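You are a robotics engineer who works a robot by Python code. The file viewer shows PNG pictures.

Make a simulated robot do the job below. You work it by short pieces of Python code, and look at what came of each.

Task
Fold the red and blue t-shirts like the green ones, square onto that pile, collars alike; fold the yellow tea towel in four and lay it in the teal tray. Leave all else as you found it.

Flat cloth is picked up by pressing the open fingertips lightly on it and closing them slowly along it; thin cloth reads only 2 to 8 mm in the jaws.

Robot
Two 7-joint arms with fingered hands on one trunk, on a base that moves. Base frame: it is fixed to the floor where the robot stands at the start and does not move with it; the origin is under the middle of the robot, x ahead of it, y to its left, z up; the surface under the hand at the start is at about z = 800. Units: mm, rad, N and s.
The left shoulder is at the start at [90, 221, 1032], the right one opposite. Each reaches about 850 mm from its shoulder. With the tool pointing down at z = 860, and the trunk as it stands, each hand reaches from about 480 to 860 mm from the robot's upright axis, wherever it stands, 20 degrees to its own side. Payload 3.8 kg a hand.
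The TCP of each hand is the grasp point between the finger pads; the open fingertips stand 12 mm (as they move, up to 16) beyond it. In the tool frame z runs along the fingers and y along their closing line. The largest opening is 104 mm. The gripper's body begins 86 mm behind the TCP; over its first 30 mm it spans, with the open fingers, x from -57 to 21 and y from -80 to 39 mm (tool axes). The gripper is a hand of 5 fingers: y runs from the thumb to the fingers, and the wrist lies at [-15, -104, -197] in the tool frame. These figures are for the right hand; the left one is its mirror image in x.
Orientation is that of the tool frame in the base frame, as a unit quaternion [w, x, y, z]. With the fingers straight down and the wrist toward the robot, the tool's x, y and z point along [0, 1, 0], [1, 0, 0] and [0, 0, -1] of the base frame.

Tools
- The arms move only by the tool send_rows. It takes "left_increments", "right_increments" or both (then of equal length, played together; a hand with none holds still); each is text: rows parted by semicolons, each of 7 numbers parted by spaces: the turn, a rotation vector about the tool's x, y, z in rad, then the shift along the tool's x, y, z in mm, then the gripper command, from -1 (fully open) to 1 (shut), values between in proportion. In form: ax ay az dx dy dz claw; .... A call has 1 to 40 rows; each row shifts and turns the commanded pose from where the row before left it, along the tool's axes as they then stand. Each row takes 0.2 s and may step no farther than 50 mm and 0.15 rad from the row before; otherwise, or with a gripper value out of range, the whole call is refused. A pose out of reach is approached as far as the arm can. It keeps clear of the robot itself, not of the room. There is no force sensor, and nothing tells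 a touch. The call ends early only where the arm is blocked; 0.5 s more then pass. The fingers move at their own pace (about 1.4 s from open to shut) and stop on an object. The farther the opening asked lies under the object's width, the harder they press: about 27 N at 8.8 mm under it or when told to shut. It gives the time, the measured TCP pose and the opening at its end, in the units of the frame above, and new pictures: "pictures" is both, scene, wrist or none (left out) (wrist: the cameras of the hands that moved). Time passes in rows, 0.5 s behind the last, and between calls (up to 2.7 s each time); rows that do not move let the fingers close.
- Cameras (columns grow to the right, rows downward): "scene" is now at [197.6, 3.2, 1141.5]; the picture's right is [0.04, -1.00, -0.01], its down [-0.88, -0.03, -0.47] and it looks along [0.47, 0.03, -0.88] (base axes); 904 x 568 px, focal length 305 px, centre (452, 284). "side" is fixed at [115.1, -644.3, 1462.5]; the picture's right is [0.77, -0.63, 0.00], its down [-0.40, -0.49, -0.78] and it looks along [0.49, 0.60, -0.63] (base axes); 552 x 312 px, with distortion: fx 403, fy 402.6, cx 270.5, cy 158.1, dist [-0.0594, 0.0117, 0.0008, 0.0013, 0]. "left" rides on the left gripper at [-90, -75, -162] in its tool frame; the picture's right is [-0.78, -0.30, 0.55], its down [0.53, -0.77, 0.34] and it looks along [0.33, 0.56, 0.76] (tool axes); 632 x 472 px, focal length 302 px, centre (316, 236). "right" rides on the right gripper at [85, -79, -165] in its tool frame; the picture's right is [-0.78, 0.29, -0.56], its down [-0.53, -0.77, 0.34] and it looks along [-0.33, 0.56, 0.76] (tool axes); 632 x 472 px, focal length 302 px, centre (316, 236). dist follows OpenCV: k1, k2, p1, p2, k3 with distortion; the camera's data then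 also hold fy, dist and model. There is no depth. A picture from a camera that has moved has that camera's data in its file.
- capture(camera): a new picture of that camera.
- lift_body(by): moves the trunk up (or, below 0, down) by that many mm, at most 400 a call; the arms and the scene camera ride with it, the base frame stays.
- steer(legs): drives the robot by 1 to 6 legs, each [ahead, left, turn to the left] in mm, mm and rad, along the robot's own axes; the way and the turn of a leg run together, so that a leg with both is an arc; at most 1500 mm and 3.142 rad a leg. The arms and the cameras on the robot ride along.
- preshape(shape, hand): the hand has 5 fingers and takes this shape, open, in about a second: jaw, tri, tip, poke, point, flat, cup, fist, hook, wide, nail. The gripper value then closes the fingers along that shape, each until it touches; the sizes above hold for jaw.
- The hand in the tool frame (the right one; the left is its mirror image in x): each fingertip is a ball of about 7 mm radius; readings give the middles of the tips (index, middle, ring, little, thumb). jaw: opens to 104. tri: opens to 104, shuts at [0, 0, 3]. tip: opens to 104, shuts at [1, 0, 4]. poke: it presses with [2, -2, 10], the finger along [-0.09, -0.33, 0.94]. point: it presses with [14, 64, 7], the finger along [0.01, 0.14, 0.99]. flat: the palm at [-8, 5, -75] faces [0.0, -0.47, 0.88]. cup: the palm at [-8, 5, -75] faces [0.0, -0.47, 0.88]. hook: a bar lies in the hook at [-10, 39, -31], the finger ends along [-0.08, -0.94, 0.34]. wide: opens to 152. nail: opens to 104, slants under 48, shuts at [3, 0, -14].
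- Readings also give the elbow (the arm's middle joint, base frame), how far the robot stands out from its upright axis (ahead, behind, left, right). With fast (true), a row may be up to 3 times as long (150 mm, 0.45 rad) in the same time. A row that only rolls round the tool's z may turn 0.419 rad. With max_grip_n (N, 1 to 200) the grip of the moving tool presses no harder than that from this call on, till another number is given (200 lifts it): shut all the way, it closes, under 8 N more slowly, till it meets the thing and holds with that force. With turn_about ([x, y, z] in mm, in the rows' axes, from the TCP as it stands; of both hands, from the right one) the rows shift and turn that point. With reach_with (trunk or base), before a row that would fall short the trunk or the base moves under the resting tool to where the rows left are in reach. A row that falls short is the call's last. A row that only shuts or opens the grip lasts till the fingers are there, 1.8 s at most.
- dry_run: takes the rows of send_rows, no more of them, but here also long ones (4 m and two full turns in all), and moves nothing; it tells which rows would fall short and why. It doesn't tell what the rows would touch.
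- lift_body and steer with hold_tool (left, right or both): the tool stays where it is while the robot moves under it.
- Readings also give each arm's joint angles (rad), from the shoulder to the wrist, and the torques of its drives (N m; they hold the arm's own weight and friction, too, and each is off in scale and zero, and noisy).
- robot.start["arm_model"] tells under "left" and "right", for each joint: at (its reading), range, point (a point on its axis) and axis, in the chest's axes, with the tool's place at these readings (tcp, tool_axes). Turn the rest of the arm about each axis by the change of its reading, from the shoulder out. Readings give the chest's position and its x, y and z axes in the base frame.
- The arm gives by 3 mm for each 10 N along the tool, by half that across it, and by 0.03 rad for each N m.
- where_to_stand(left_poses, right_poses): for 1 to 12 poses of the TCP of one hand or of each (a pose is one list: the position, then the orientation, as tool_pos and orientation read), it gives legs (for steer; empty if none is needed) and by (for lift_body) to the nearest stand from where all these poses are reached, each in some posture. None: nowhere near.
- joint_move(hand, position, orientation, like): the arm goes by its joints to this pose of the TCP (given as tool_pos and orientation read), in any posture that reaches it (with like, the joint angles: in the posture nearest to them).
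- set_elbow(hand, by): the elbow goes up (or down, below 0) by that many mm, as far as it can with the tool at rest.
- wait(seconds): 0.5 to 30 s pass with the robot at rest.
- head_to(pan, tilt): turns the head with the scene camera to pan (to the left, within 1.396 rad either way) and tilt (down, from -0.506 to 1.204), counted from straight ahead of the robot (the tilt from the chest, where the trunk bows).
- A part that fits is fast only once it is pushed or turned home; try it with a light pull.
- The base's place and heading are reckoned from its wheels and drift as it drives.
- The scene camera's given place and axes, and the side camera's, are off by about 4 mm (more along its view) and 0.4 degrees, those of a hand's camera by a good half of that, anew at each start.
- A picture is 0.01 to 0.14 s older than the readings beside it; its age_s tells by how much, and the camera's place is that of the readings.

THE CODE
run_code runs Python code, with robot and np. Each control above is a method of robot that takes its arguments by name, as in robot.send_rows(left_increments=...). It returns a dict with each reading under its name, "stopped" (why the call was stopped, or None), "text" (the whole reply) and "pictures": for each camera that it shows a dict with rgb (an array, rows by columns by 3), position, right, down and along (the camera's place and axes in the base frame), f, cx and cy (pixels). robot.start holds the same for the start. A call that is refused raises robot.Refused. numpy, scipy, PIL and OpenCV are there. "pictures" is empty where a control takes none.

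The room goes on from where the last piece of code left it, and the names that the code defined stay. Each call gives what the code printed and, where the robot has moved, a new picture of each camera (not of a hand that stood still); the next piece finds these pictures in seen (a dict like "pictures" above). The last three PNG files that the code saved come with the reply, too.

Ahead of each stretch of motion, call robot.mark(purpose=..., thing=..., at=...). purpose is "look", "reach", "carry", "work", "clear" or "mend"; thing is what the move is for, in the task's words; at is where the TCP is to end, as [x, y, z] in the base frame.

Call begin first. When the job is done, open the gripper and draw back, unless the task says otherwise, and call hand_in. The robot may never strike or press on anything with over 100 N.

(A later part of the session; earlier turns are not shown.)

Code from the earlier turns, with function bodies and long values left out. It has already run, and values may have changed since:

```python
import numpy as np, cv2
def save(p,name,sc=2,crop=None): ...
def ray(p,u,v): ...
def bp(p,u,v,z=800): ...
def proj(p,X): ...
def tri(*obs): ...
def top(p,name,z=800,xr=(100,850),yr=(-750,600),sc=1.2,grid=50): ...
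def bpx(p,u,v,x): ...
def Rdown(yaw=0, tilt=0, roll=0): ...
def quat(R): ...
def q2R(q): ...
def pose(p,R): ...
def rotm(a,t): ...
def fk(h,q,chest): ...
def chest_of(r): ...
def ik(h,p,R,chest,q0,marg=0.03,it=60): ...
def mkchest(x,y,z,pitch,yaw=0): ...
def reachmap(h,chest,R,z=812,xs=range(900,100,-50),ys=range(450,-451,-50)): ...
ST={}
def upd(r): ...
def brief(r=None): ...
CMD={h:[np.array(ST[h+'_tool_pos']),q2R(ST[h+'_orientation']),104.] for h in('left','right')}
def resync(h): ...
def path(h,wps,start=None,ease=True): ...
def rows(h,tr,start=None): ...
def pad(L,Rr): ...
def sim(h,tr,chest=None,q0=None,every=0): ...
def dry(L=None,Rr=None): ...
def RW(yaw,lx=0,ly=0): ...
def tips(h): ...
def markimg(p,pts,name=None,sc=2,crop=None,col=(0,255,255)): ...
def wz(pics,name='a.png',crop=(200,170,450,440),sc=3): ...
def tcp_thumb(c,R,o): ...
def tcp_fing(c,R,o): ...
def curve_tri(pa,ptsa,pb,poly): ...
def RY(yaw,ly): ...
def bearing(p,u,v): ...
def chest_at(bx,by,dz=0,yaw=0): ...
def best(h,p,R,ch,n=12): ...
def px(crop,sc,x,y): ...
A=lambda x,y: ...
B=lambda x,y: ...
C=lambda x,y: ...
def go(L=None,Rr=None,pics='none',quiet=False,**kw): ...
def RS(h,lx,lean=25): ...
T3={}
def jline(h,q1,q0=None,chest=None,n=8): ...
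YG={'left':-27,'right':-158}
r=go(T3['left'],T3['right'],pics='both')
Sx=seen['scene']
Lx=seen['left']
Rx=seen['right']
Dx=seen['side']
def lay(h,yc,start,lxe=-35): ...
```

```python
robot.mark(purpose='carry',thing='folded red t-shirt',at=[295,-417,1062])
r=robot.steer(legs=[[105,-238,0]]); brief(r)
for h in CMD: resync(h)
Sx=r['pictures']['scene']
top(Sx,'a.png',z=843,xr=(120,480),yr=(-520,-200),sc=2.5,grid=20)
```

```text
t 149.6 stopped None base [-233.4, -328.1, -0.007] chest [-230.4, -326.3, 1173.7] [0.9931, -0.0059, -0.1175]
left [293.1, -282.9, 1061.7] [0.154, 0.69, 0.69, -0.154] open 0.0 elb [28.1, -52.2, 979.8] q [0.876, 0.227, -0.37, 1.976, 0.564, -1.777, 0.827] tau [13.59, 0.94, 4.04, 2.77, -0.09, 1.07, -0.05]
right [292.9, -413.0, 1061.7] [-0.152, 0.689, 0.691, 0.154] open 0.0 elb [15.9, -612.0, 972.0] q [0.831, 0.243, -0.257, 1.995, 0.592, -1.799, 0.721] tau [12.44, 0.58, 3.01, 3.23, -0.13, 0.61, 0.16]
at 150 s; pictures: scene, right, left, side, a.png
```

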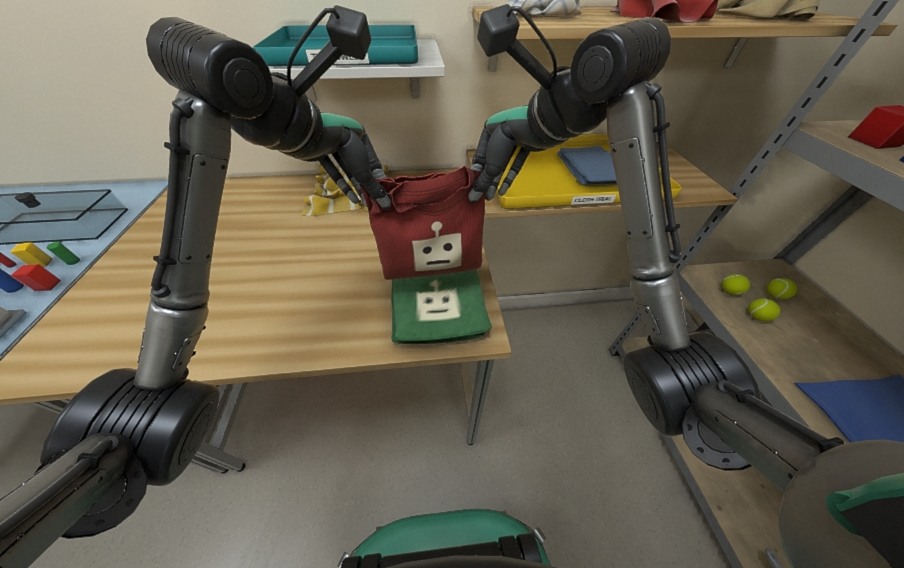

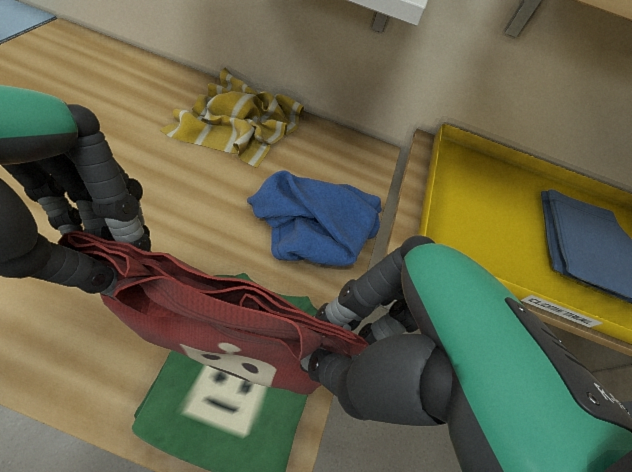

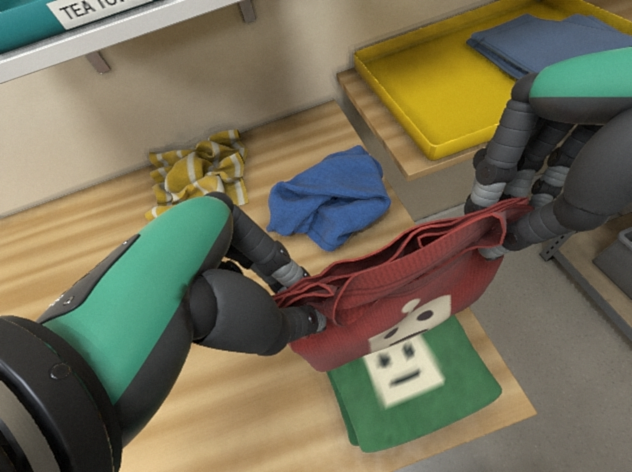

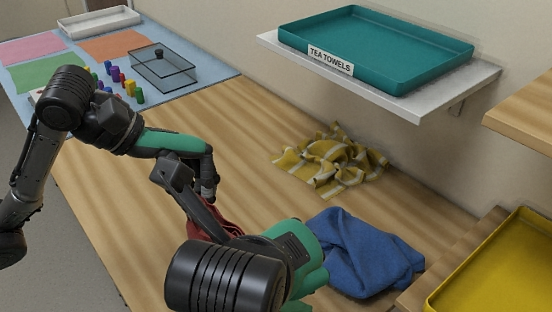

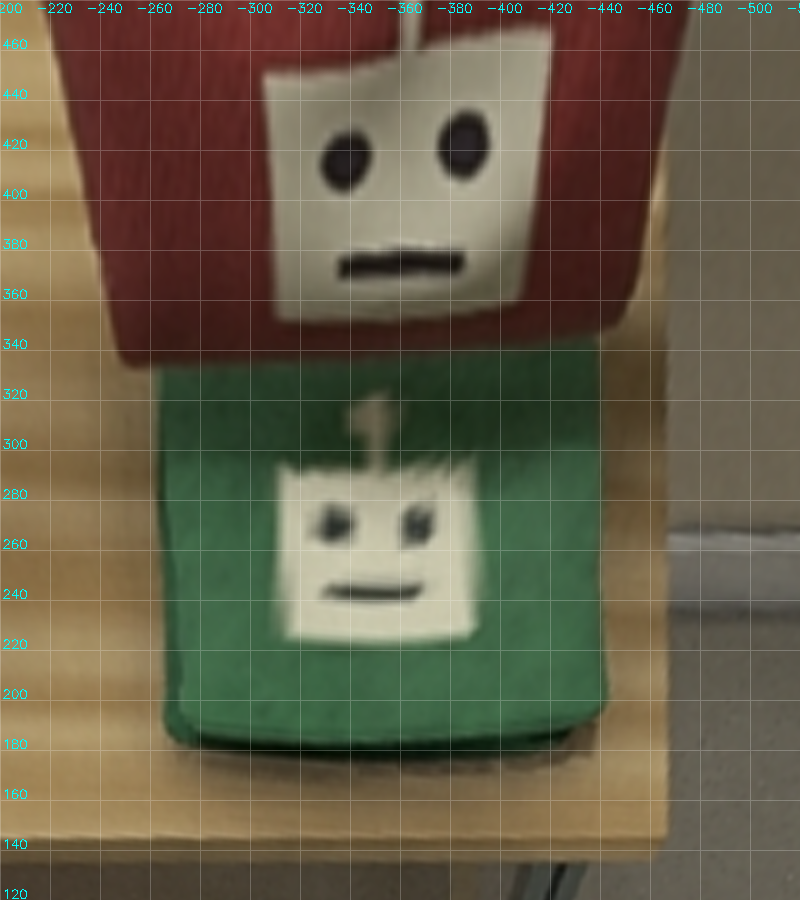

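```python
YG={'left':-287.5,'right':-418}
robot.mark(purpose='carry',thing='folded red t-shirt',at=[350,-418,880])
for h in YG:
    T3[h]=path(h,[(6,(226,YG[h],1022),RS(h,-12),0)]); sim(h,T3[h])
dry(T3['left'],T3['right'])
r=go(T3['left'],T3['right'],pics='both')
P=r['pictures']; save(P['scene'],'a.png',4,crop=(340,200,540,370))
```

```text
left sim bad [] min elbow z 955 q end [ 0.76  0.21 -0.37  2.1   0.63 -1.96  0.94]
right sim bad [] min elbow z 950 q end [ 0.71  0.27 -0.24  2.12  0.69 -1.98  0.84]
left 6 max step [15.909  0.043]
right 6 max step [15.879  0.043]
every row is in reach
left fingertips at the last pose, as now bent (base frame): [[229.0, -292.0, 1019.0], [229.0, -280.0, 1012.0], [222.0, -263.0, 1012.0], [226.0, -245.0, 1015.0], [211.0, -288.0, 1020.0]]
right fingertips at the last pose, as now bent (base frame): [[230.0, -414.0, 1018.0], [230.0, -426.0, 1012.0], [224.0, -444.0, 1011.0], [226.0, -463.0, 1015.0], [213.0, -418.0, 1021.0]]
NOTE ["left joints allow a turn about the tool's z of: [3.84, -2.443]", "right joints allow a turn about the tool's z of: [2.443, -3.665]"]
left at [225.8, -288.2, 1021.3] err [-0.2 -0.7 -0.7] rot [ 0.007 -0.003  0.003] open 0.0 tau [13.17, 1.16, 5.03, 2.41, -0.02, 0.68, 0.0]
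right at [225.7, -418.2, 1021.8] err [-0.3 -0.2 -0.2] rot [ 0.002 -0.    -0.002] open 0.0 tau [11.47, 1.31, 4.52, 2.45, 0.0, 0.38, 0.12]
at 152 s; pictures: scene, right, left, side, a.png
```

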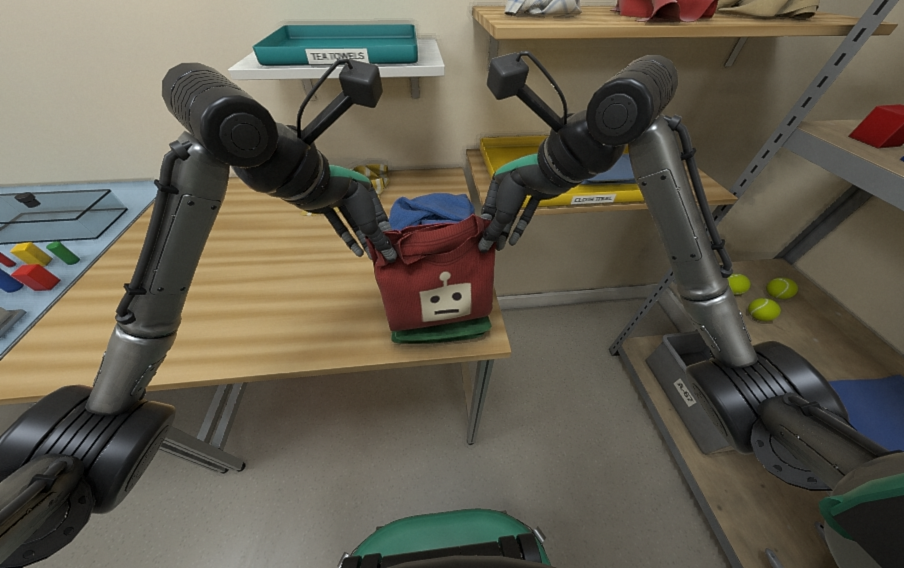

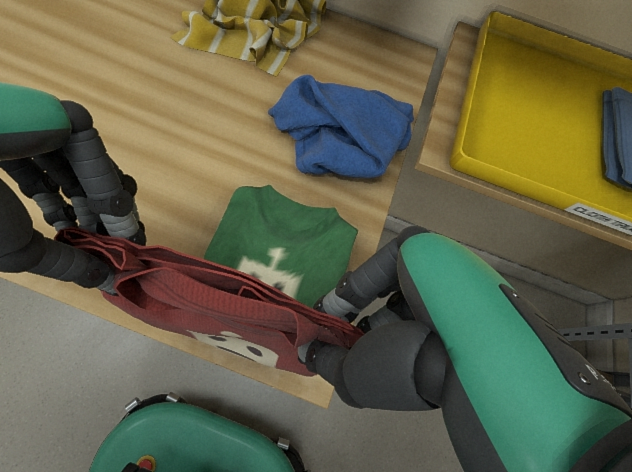

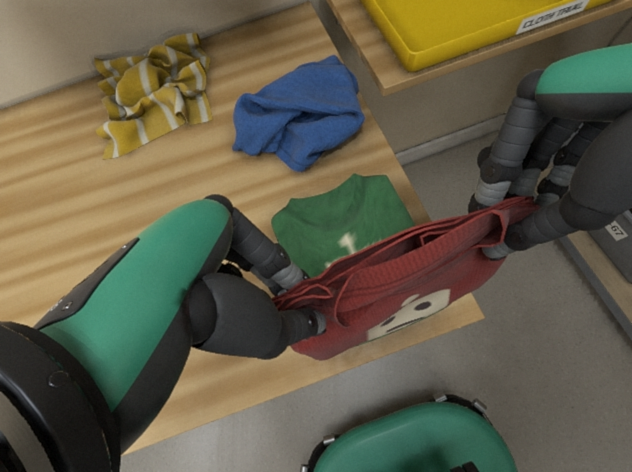

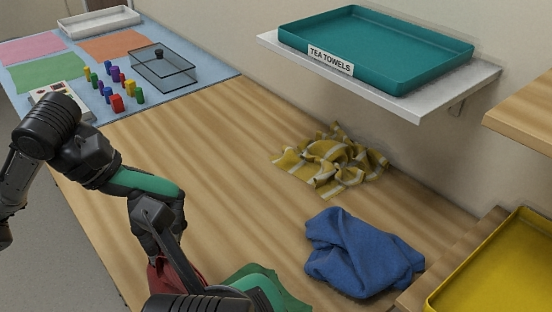

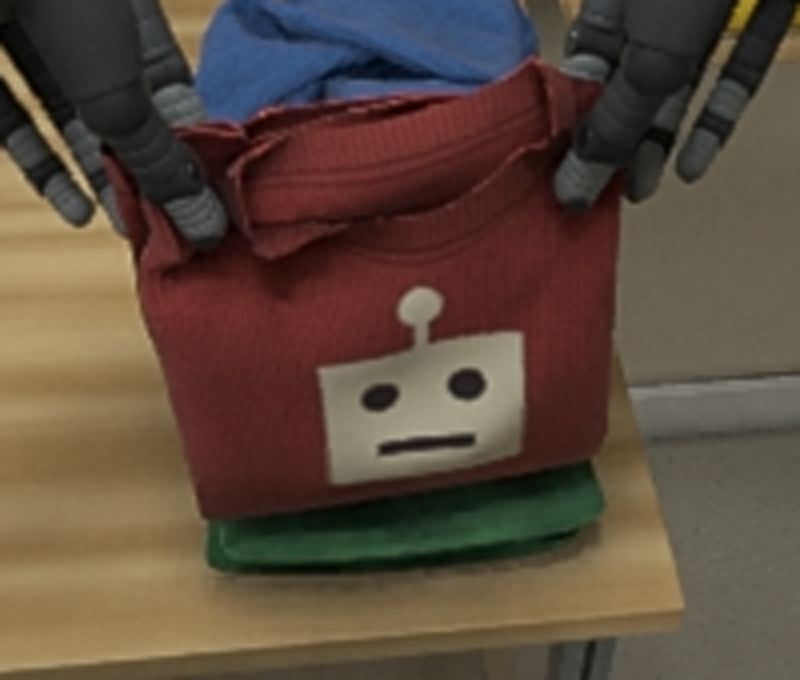

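```python
Sx=P['scene']; print(bp(Sx,391,329.5,866).round(),bp(Sx,488,316,862).round())
for h in YG:
    y=YG[h]
    T3[h]=path(h,[(2,(226,y,1008),RS(h,-14),0),(4,(278,y,990),RS(h,-24),0),(4,(327,y+1,942),RS(h,-36),0),(4,(352,y+2,880),RS(h,-47),0)]); sim(h,T3[h])
dry(T3['left'],T3['right'])
```

```text
[ 194. -269.  866.] [ 208. -438.  862.]
left sim bad [] min elbow z 974 q end [ 1.26  0.04 -0.56  0.61  0.89 -1.68  0.61]
right sim bad [] min elbow z 975 q end [ 1.25  0.12 -0.56  0.64  0.92 -1.71  0.55]
left 14 max step [18.404  0.052]
right 14 max step [18.404  0.052]
every row is in reach
left fingertips at the last pose, as now bent (base frame): [[353.0, -290.0, 875.0], [348.0, -278.0, 871.0], [343.0, -261.0, 874.0], [348.0, -242.0, 874.0], [338.0, -286.0, 887.0]]
right fingertips at the last pose, as now bent (base frame): [[353.0, -412.0, 874.0], [349.0, -425.0, 869.0], [343.0, -442.0, 872.0], [348.0, -461.0, 874.0], [340.0, -416.0, 887.0]]
at 152 s; pictures: scene, side
```

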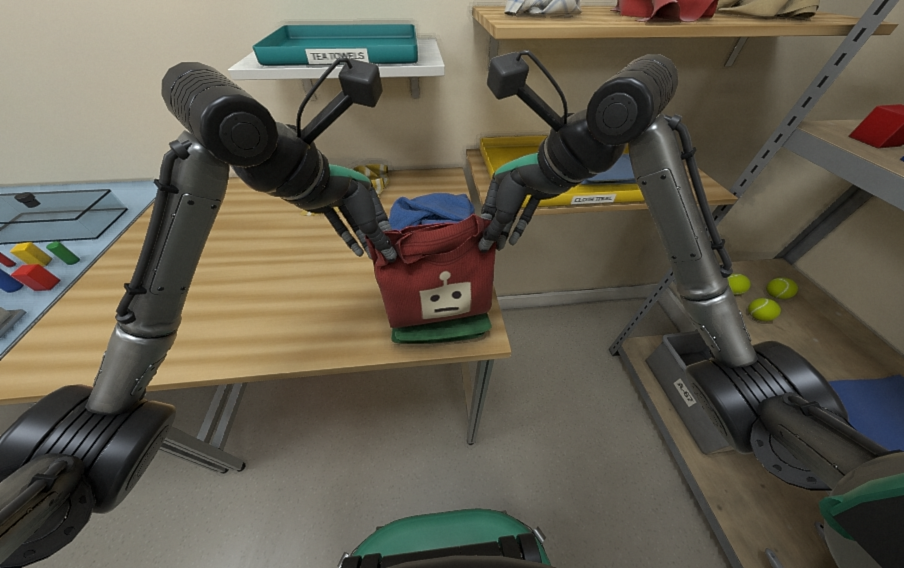

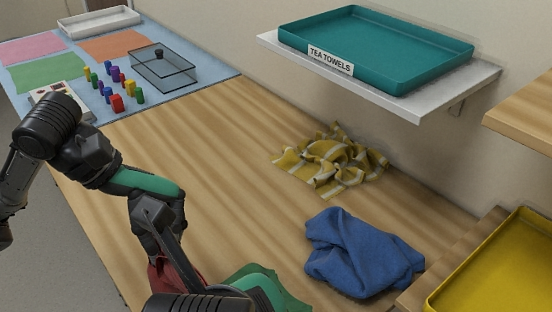

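```python
for h in YG:
    y=YG[h]; d=0 if h=='left' else -5
    T3[h]=path(h,[(2,(220+d,y,1008),RS(h,-13),0),(4,(272+d,y,990),RS(h,-23),0),(4,(322+d,y+1,942),RS(h,-34),0),(4,(347+d,y+2,880),RS(h,-44),0)])
r=go(T3['left'],T3['right'],pics='both')
P=r['pictures']; save(P['scene'],'a.png',5,crop=(340,200,540,370))
top(P['scene'],'b.png',z=862,xr=(120,480),yr=(-520,-200),sc=2.5,grid=20)
```

```text
NOTE ["left joints allow a turn about the tool's z of: [0.873, -0.524]", "right joints allow a turn about the tool's z of: [0.698, -0.873]"]
left at [346.8, -285.6, 879.6] err [-0.2 -0.1 -0.4] rot [-0.002  0.004 -0.003] open 0.0 tau [17.64, 1.24, 4.21, 3.96, 0.23, 0.16, -0.03]
right at [342.4, -416.5, 879.9] err [ 0.4 -0.5 -0.1] rot [-0.003 -0.001  0.004] open 0.0 tau [15.59, 0.95, 3.5, 4.03, 0.17, -0.02, 0.16]
at 156 s; pictures: scene, right, left, side, a.png, b.png
```

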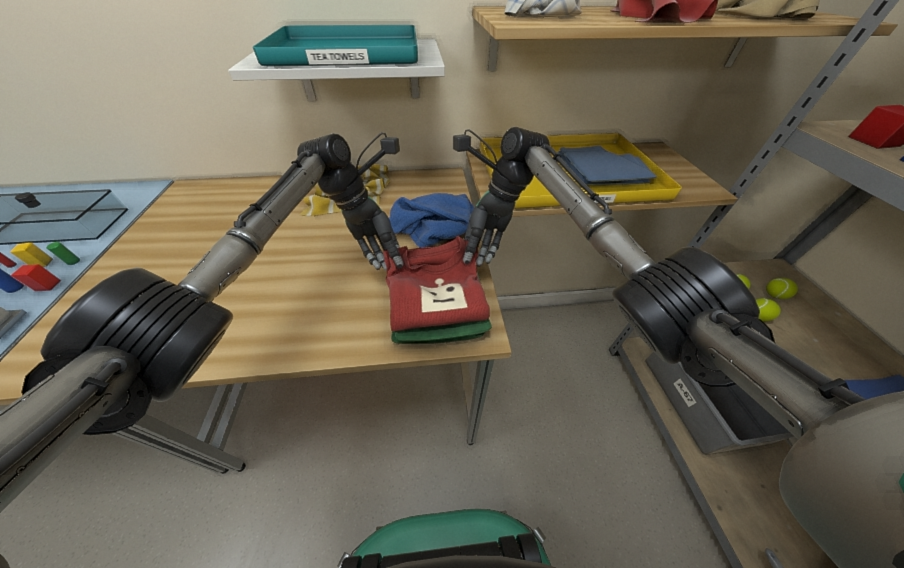

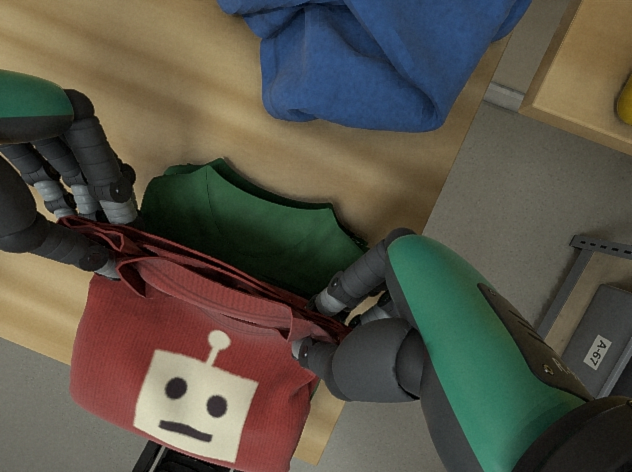

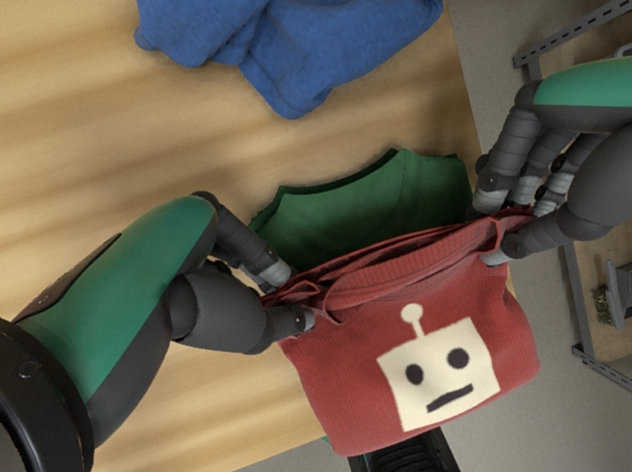

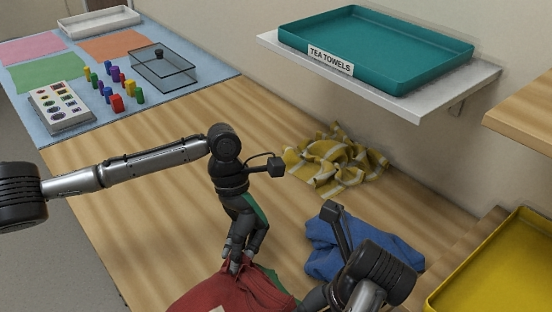

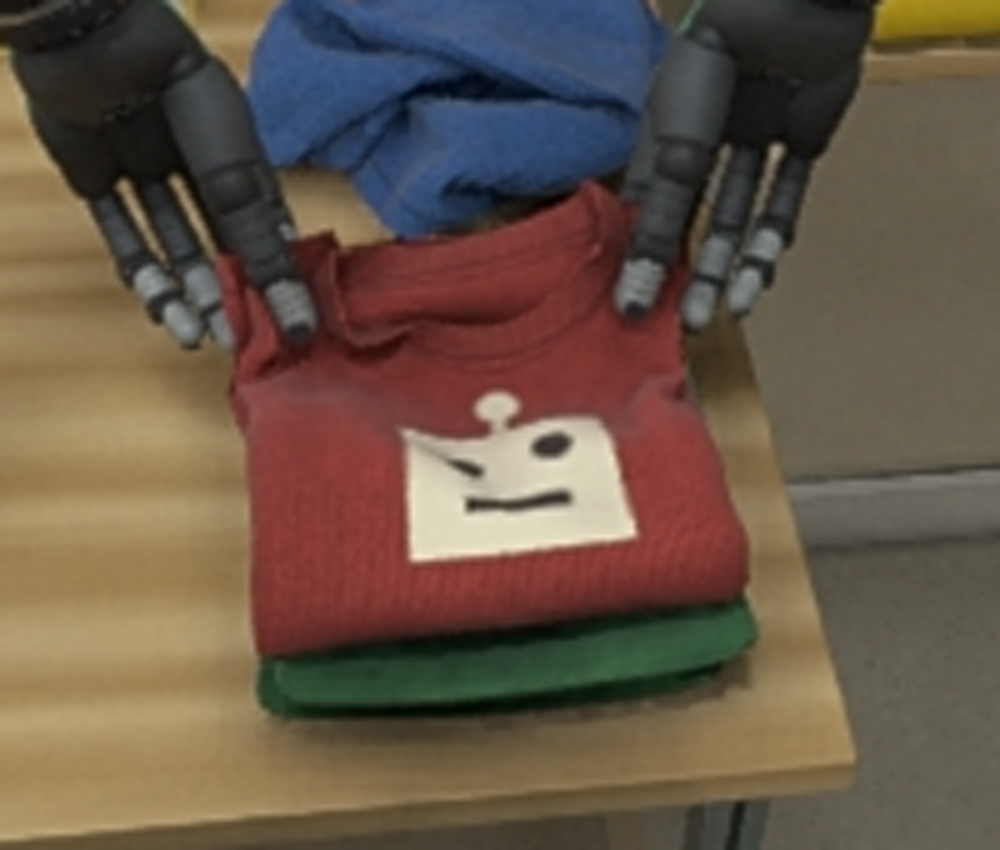

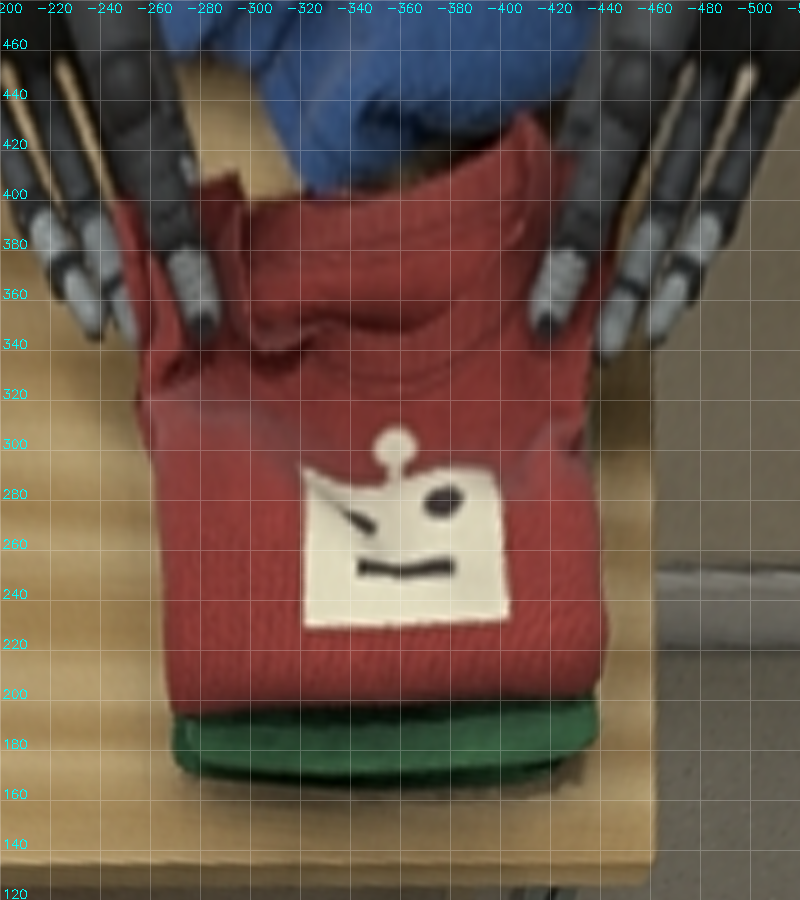

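```python
robot.mark(purpose='clear',thing='folded red t-shirt',at=[375,-490,940])
for h in YG:
    sg=1 if h=='left' else -1; p,R,_=CMD[h]
    f=p+R@np.array([0,7,4])+[0,0,-9]
    R2=RS(h,-36); R3=RS(h,-15,15)
    T3[h]=path(h,[(3,tcp_fing(f+[4,0,0],R,26),R,26),(4,tcp_fing(f+[28,sg*42,0],R2,30),R2,30),(4,tcp_fing(f+[36,sg*72,55],R3,45),R3,45)]); sim(h,T3[h])
dry(T3['left'],T3['right'])
r=go(T3['left'],T3['right'],pics='both')
P=r['pictures']; save(P['scene'],'a.png',5,crop=(340,200,540,370))
top(P['scene'],'b.png',z=862,xr=(120,480),yr=(-520,-200),sc=2.5,grid=20)
```

```text
left sim bad [] min elbow z 1030 q end [ 1.06  0.5  -0.73  1.48  0.88 -1.51  0.74]
right sim bad [] min elbow z 1021 q end [ 0.99  0.54 -0.6   1.51  0.87 -1.54  0.63]
left 11 max step [19.721  0.101]
right 11 max step [19.721  0.101]
every row is in reach
left fingertips at the last pose, as now bent (base frame): [[361.0, -219.0, 926.0], [359.0, -205.0, 922.0], [354.0, -188.0, 925.0], [360.0, -171.0, 930.0], [343.0, -214.0, 928.0]]
right fingertips at the last pose, as now bent (base frame): [[357.0, -484.0, 925.0], [357.0, -497.0, 921.0], [351.0, -515.0, 923.0], [355.0, -533.0, 930.0], [339.0, -488.0, 930.0]]
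NOTE ["left joints allow a turn about the tool's z of: [1.571, -1.571]", "right joints allow a turn about the tool's z of: [1.745, -1.571]"]
left at [356.7, -214.5, 929.6] err [-1.3 -0.3 -0.3] rot [ 0.001  0.004 -0.001] open 42.9 tau [15.99, 1.61, 6.8, 2.96, 0.04, 0.68, -0.06]
right at [352.4, -487.9, 929.5] err [-0.6 -0.6 -0.4] rot [-0.002 -0.004 -0.003] open 44.4 tau [14.57, 1.93, 5.62, 3.35, 0.01, 0.32, 0.1]
at 159 s; pictures: scene, right, left, side, a.png, b.png
```

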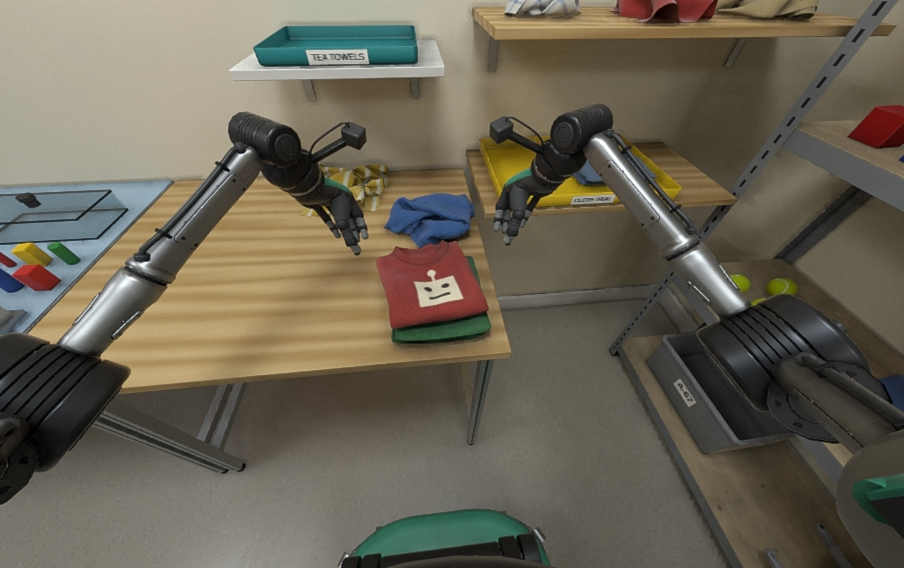

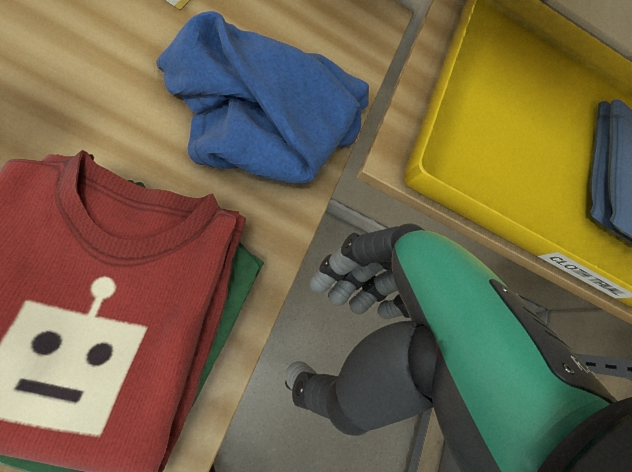

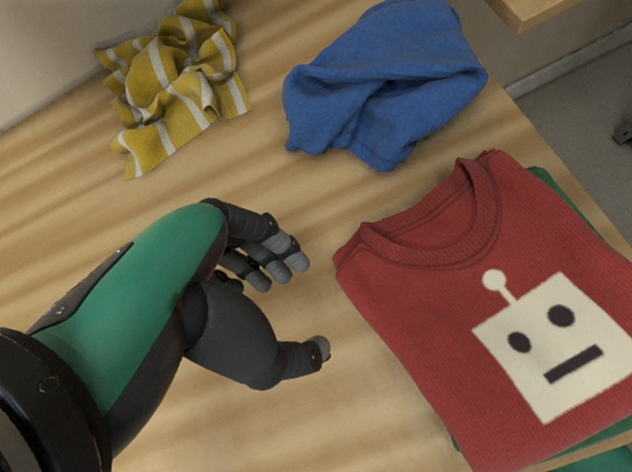

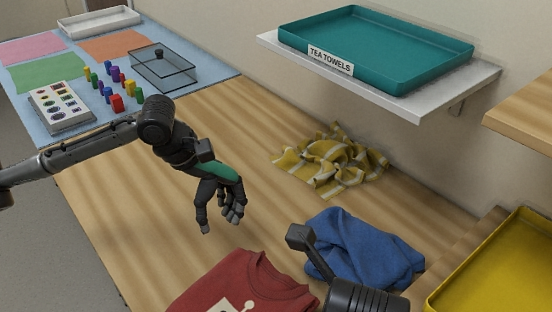

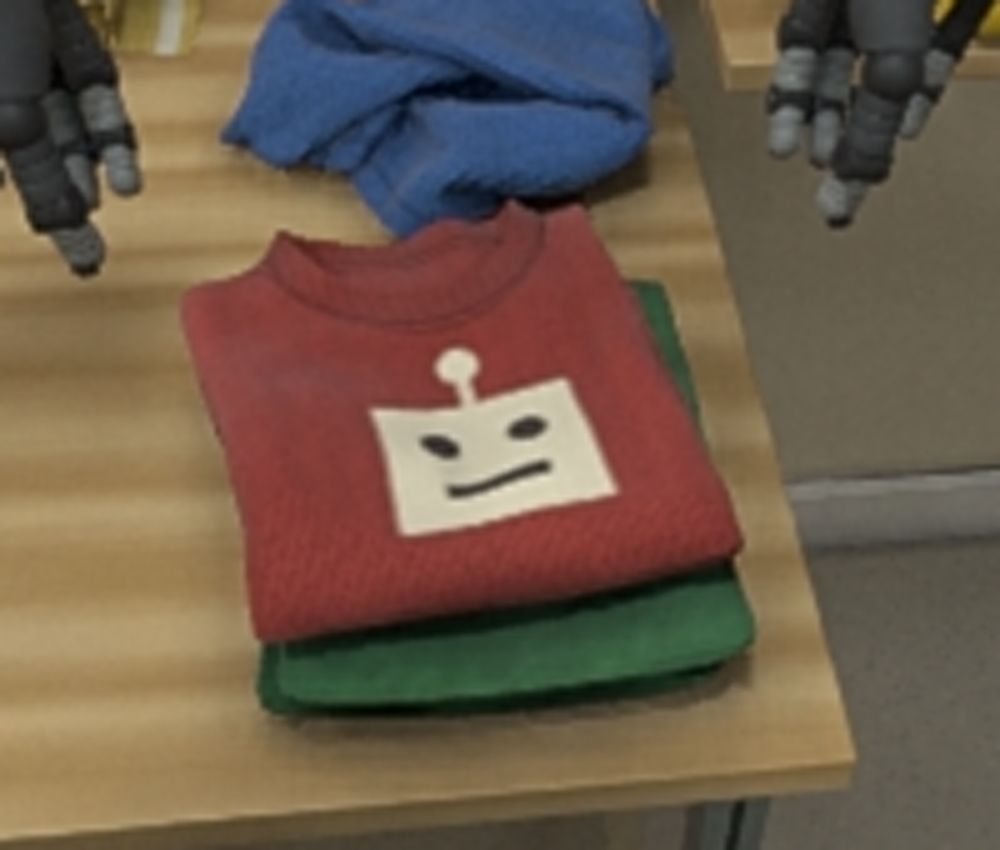

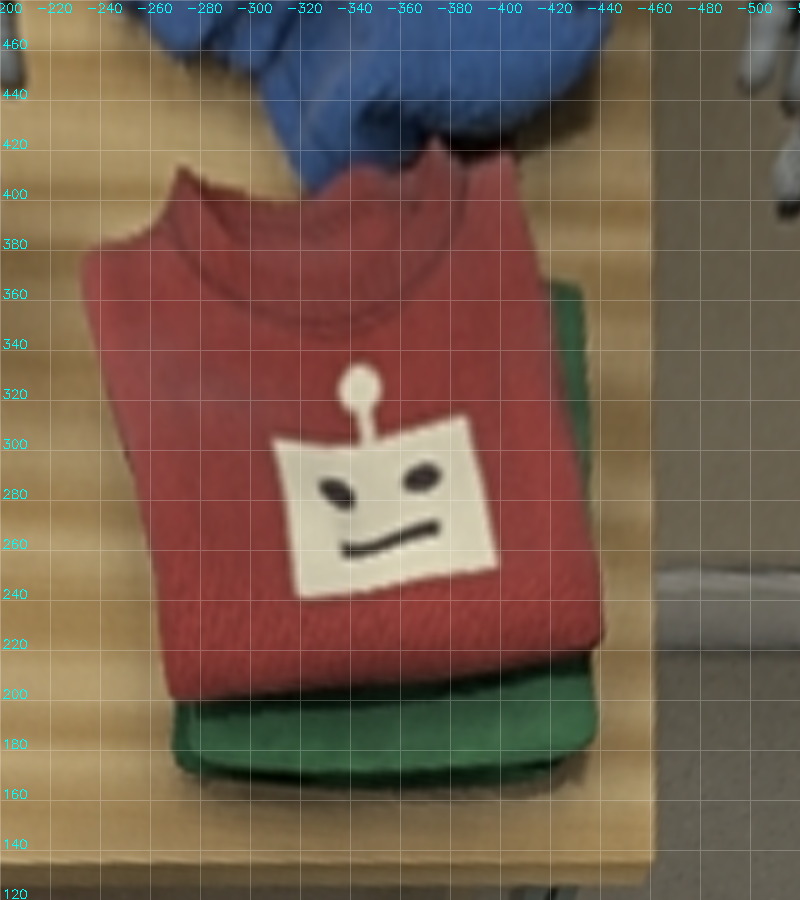

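```python
Sx=seen['scene'];Lx=seen['left'];Rx=seen['right']
A=lambda x,y:(Sx,*px((340,200),5,x,y))
print('colL',tri(A(281,230),(Lx,362,222),(Rx,82,150)))
print('colR',tri(A(512,200),(Lx,459,157),(Rx,213,194)))
print('shL',tri(A(183,298),(Lx,333,258)))
print('shR',tri(A(582,205),(Lx,497,150),(Rx,239,211)))
print('print nl',tri(A(402,536),(Lx,544,424)),'nr',tri(A(620,492),(Rx,99,436)))
print('green R sh',tri(A(662,282),(Lx,545,168),(Rx,263,262)))
```

```text
colL (array([ 405.4, -273.5,  869.2]), [array([-0.1, -0.1]), array([1.5, 2.6]), array([ 1.8, -2.5])])
colR (array([ 422.8, -373.9,  862.5]), [array([-0.1,  0.3]), array([2.2, 2.2]), array([ 1.1, -3.4])])
shL (array([ 396.3, -231.6,  841.8]), [array([ 1.5, -0.2]), array([-2.7,  1.8])])
shR (array([ 415.5, -402.4,  864.1]), [array([-1. ,  0.1]), array([ 1.2, -0.5]), array([1.5, 0.7])])
print nl (array([ 230.3, -319.5,  875.7]), [array([-0.,  0.]), array([ 0.1, -0.2])]) nr (array([ 239.5, -396.4,  880.2]), [array([-0.7, -0.1]), array([1.7, 1.2])])
green R sh (array([ 389.3, -438.2,  839.2]), [array([0.2, 0. ]), array([0.3, 0.2]), array([-0.2, -0.7])])
at 159 s; pictures: none, as the robot has not moved
```

```python
RL=Rdown(-85,25); RR=Rdown(8,-20); RL2=Rdown(-92,25); RR2=Rdown(1,-20)
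robot.mark(purpose='mend',thing='folded red t-shirt, square it on the pile',at=[335,-250,857])
L=path('left',[(10,tcp_fing((338,-212,875),RL,8),RL,8),(2,tcp_fing((338,-220,855),RL,8),RL,8)])
Rr=path('right',[(9,tcp_fing((440,-392,900),RR,95),RR,95),(3,tcp_fing((436,-388,860),RR,95),RR,95)])
L2=path('left',[(8,tcp_fing((329,-257,856),RL2,8),RL2,8)],start=L[-1])
R2=path('right',[(8,tcp_fing((401,-420,860),RR2,95),RR2,95)],start=Rr[-1])
sim('left',L+L2);sim('right',Rr+R2);dry(L+L2,Rr+R2)
```

```text
left sim bad [] min elbow z 989 q end [ 0.92  0.39 -0.57  1.02  1.72 -1.43 -1.43]
right sim bad [] min elbow z 1025 q end [ 1.11  0.31 -0.84  1.3   0.69 -1.62  0.63]
left 20 max step [11.97   0.161]
right 20 max step [17.485  0.038]
every row is in reach
left fingertips at the last pose, as now bent (base frame): [[322.0, -273.0, 864.0], [339.0, -274.0, 864.0], [355.0, -274.0, 868.0], [371.0, -271.0, 879.0], [331.0, -219.0, 839.0]]
right fingertips at the last pose, as now bent (base frame): [[378.0, -415.0, 869.0], [378.0, -432.0, 870.0], [380.0, -449.0, 872.0], [385.0, -464.0, 883.0], [322.0, -423.0, 890.0]]
at 159 s; pictures: scene, side
```

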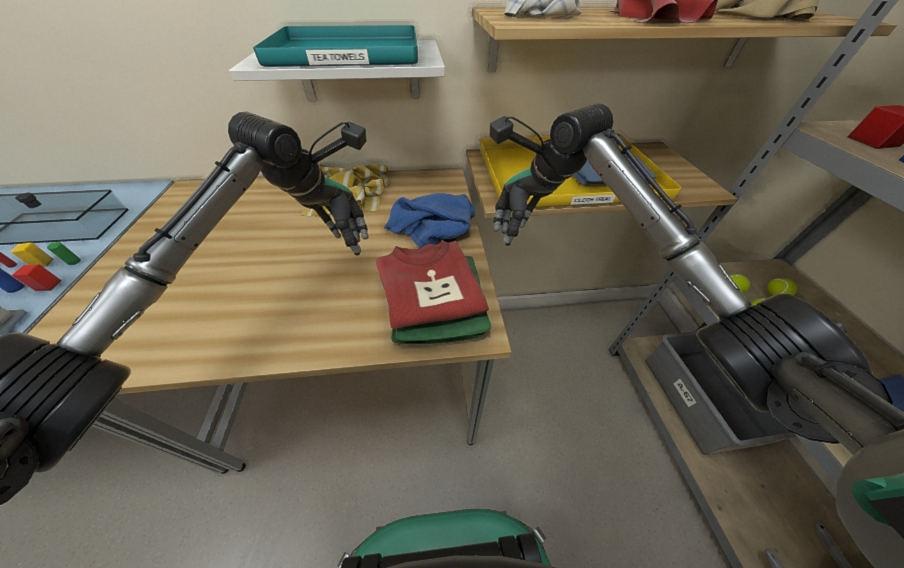

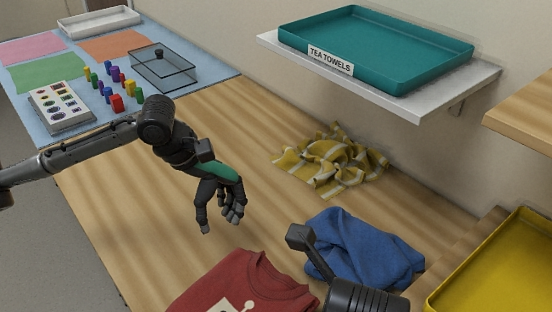

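```python
L=path('left',[(11,tcp_fing((338,-212,875),RL,8),RL,8),(2,tcp_fing((338,-220,855),RL,8),RL,8)])
Rr=path('right',[(10,tcp_fing((440,-392,900),RR,95),RR,95),(3,tcp_fing((436,-388,860),RR,95),RR,95)])
r=go(L+L2,Rr+R2,pics='both')
P=r['pictures']; save(P['scene'],'a.png',5,crop=(340,200,540,370))
top(P['scene'],'b.png',z=865,xr=(120,480),yr=(-520,-200),sc=2.5,grid=20)
```

```text
NOTE ["left joints allow a turn about the tool's z of: [0.524, -4.189]", "right joints allow a turn about the tool's z of: [1.222, -1.396]"]
left at [329.0, -245.6, 854.7] err [-0.4 -0.3 -0.3] rot [-0.001  0.003  0.003] open 7.4 tau [16.08, 1.86, 4.58, 4.29, 1.07, 0.36, 0.08]
right at [350.9, -420.9, 882.5] err [-0.3 -0.   0.1] rot [ 0.001 -0.002  0.004] open 92.9 tau [15.55, -0.63, 5.21, 3.26, -0.14, 0.13, 0.11]
at 164 s; pictures: scene, right, left, side, a.png, b.png
```

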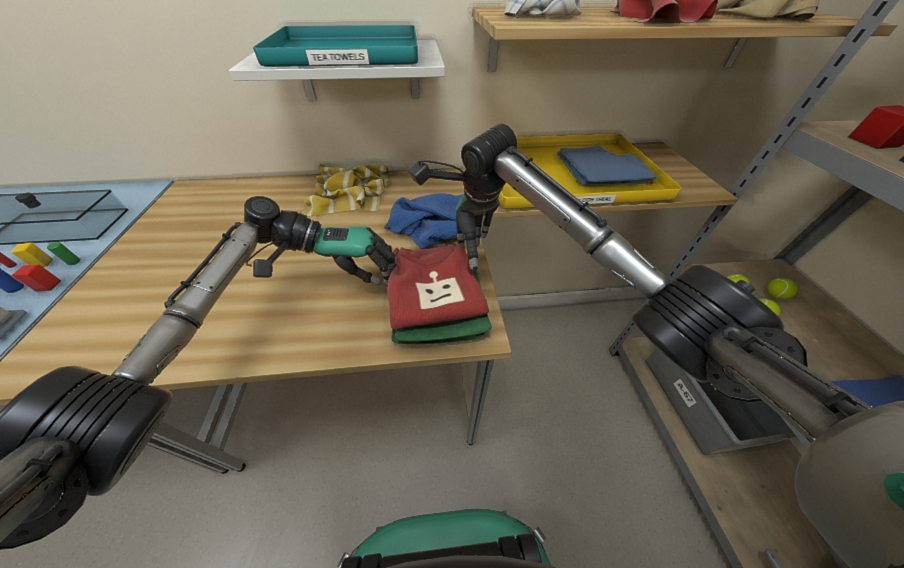

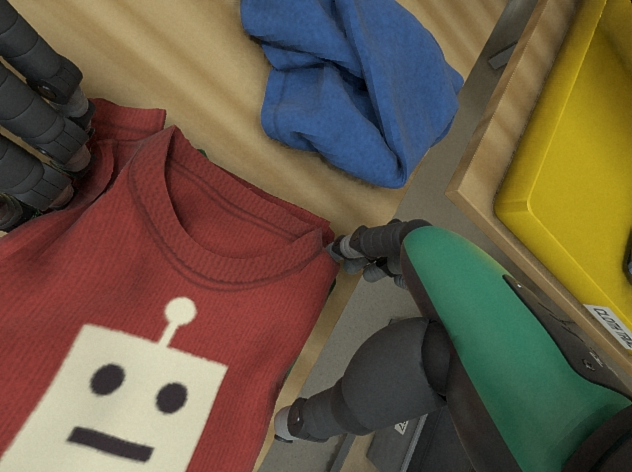

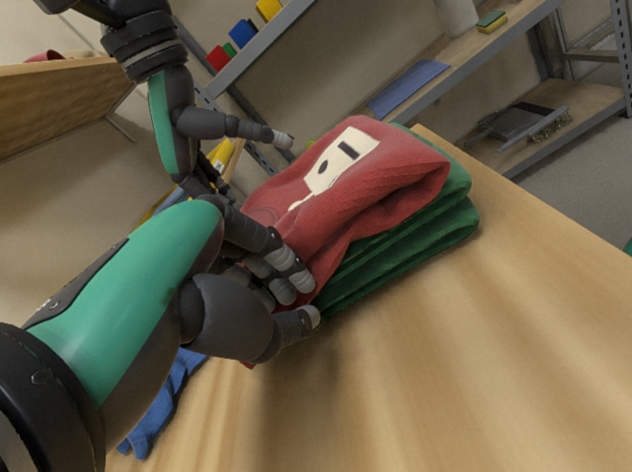

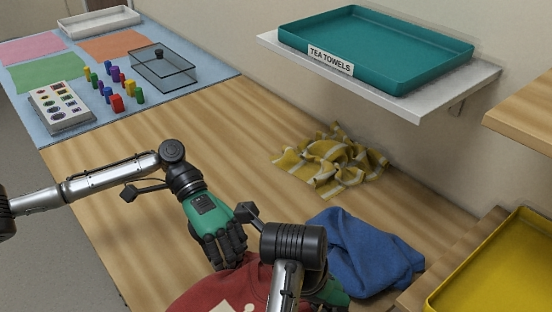

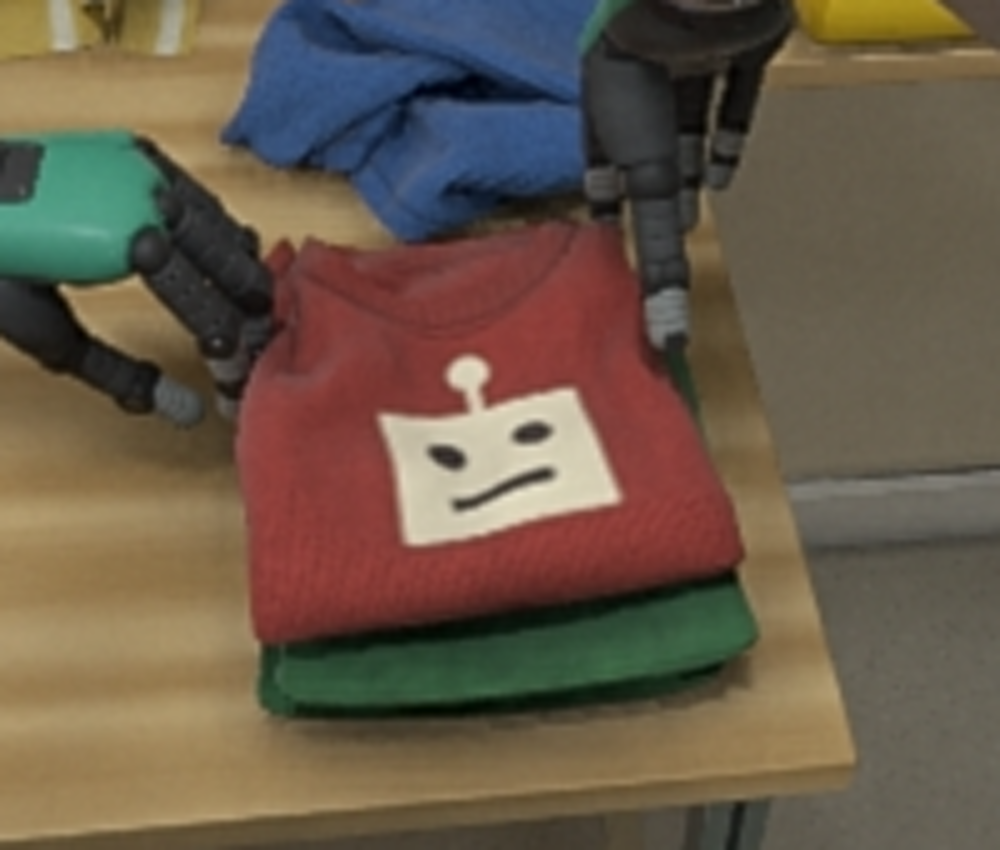

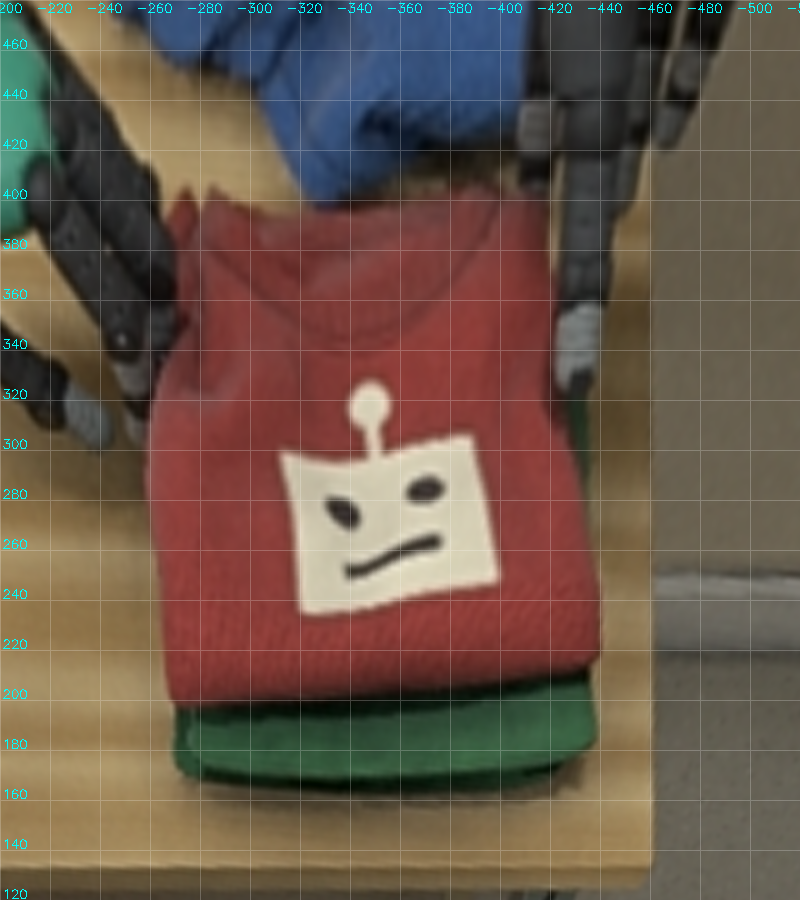

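```python
robot.mark(purpose='mend',thing='folded red t-shirt, square it on the pile',at=[335,-180,865])
L=path('left',[(5,tcp_fing((338,-200,872),RL,50),RL,50)])
Rr=path('right',[(2,tcp_fing((425,-430,864),RR2,95),RR2,95),(4,tcp_fing((420,-475,900),Rdown(25,-10),80),Rdown(25,-10),80)])
r=go(L,Rr,pics='both')
P=r['pictures']; save(P['scene'],'a.png',5,crop=(340,200,540,370))
top(P['scene'],'b.png',z=865,xr=(120,480),yr=(-520,-200),sc=2.5,grid=20)
```

```text
NOTE ["left joints allow a turn about the tool's z of: [0.698, -4.363]", "right joints allow a turn about the tool's z of: [1.92, -1.047]"]
left at [335.0, -169.8, 862.4] err [-0.3 -0.4  0.3] rot [-0.002  0.002 -0.002] open 47.4 tau [14.38, 5.04, 5.61, 3.93, 0.99, 0.28, -0.01]
right at [378.6, -495.2, 912.2] err [-0.1 -0.9  0.1] rot [-0.004  0.003  0.003] open 78.1 tau [15.29, 1.3, 5.56, 3.18, -0.02, 0.35, 0.21]
at 166 s; pictures: scene, right, left, side, a.png, b.png
```

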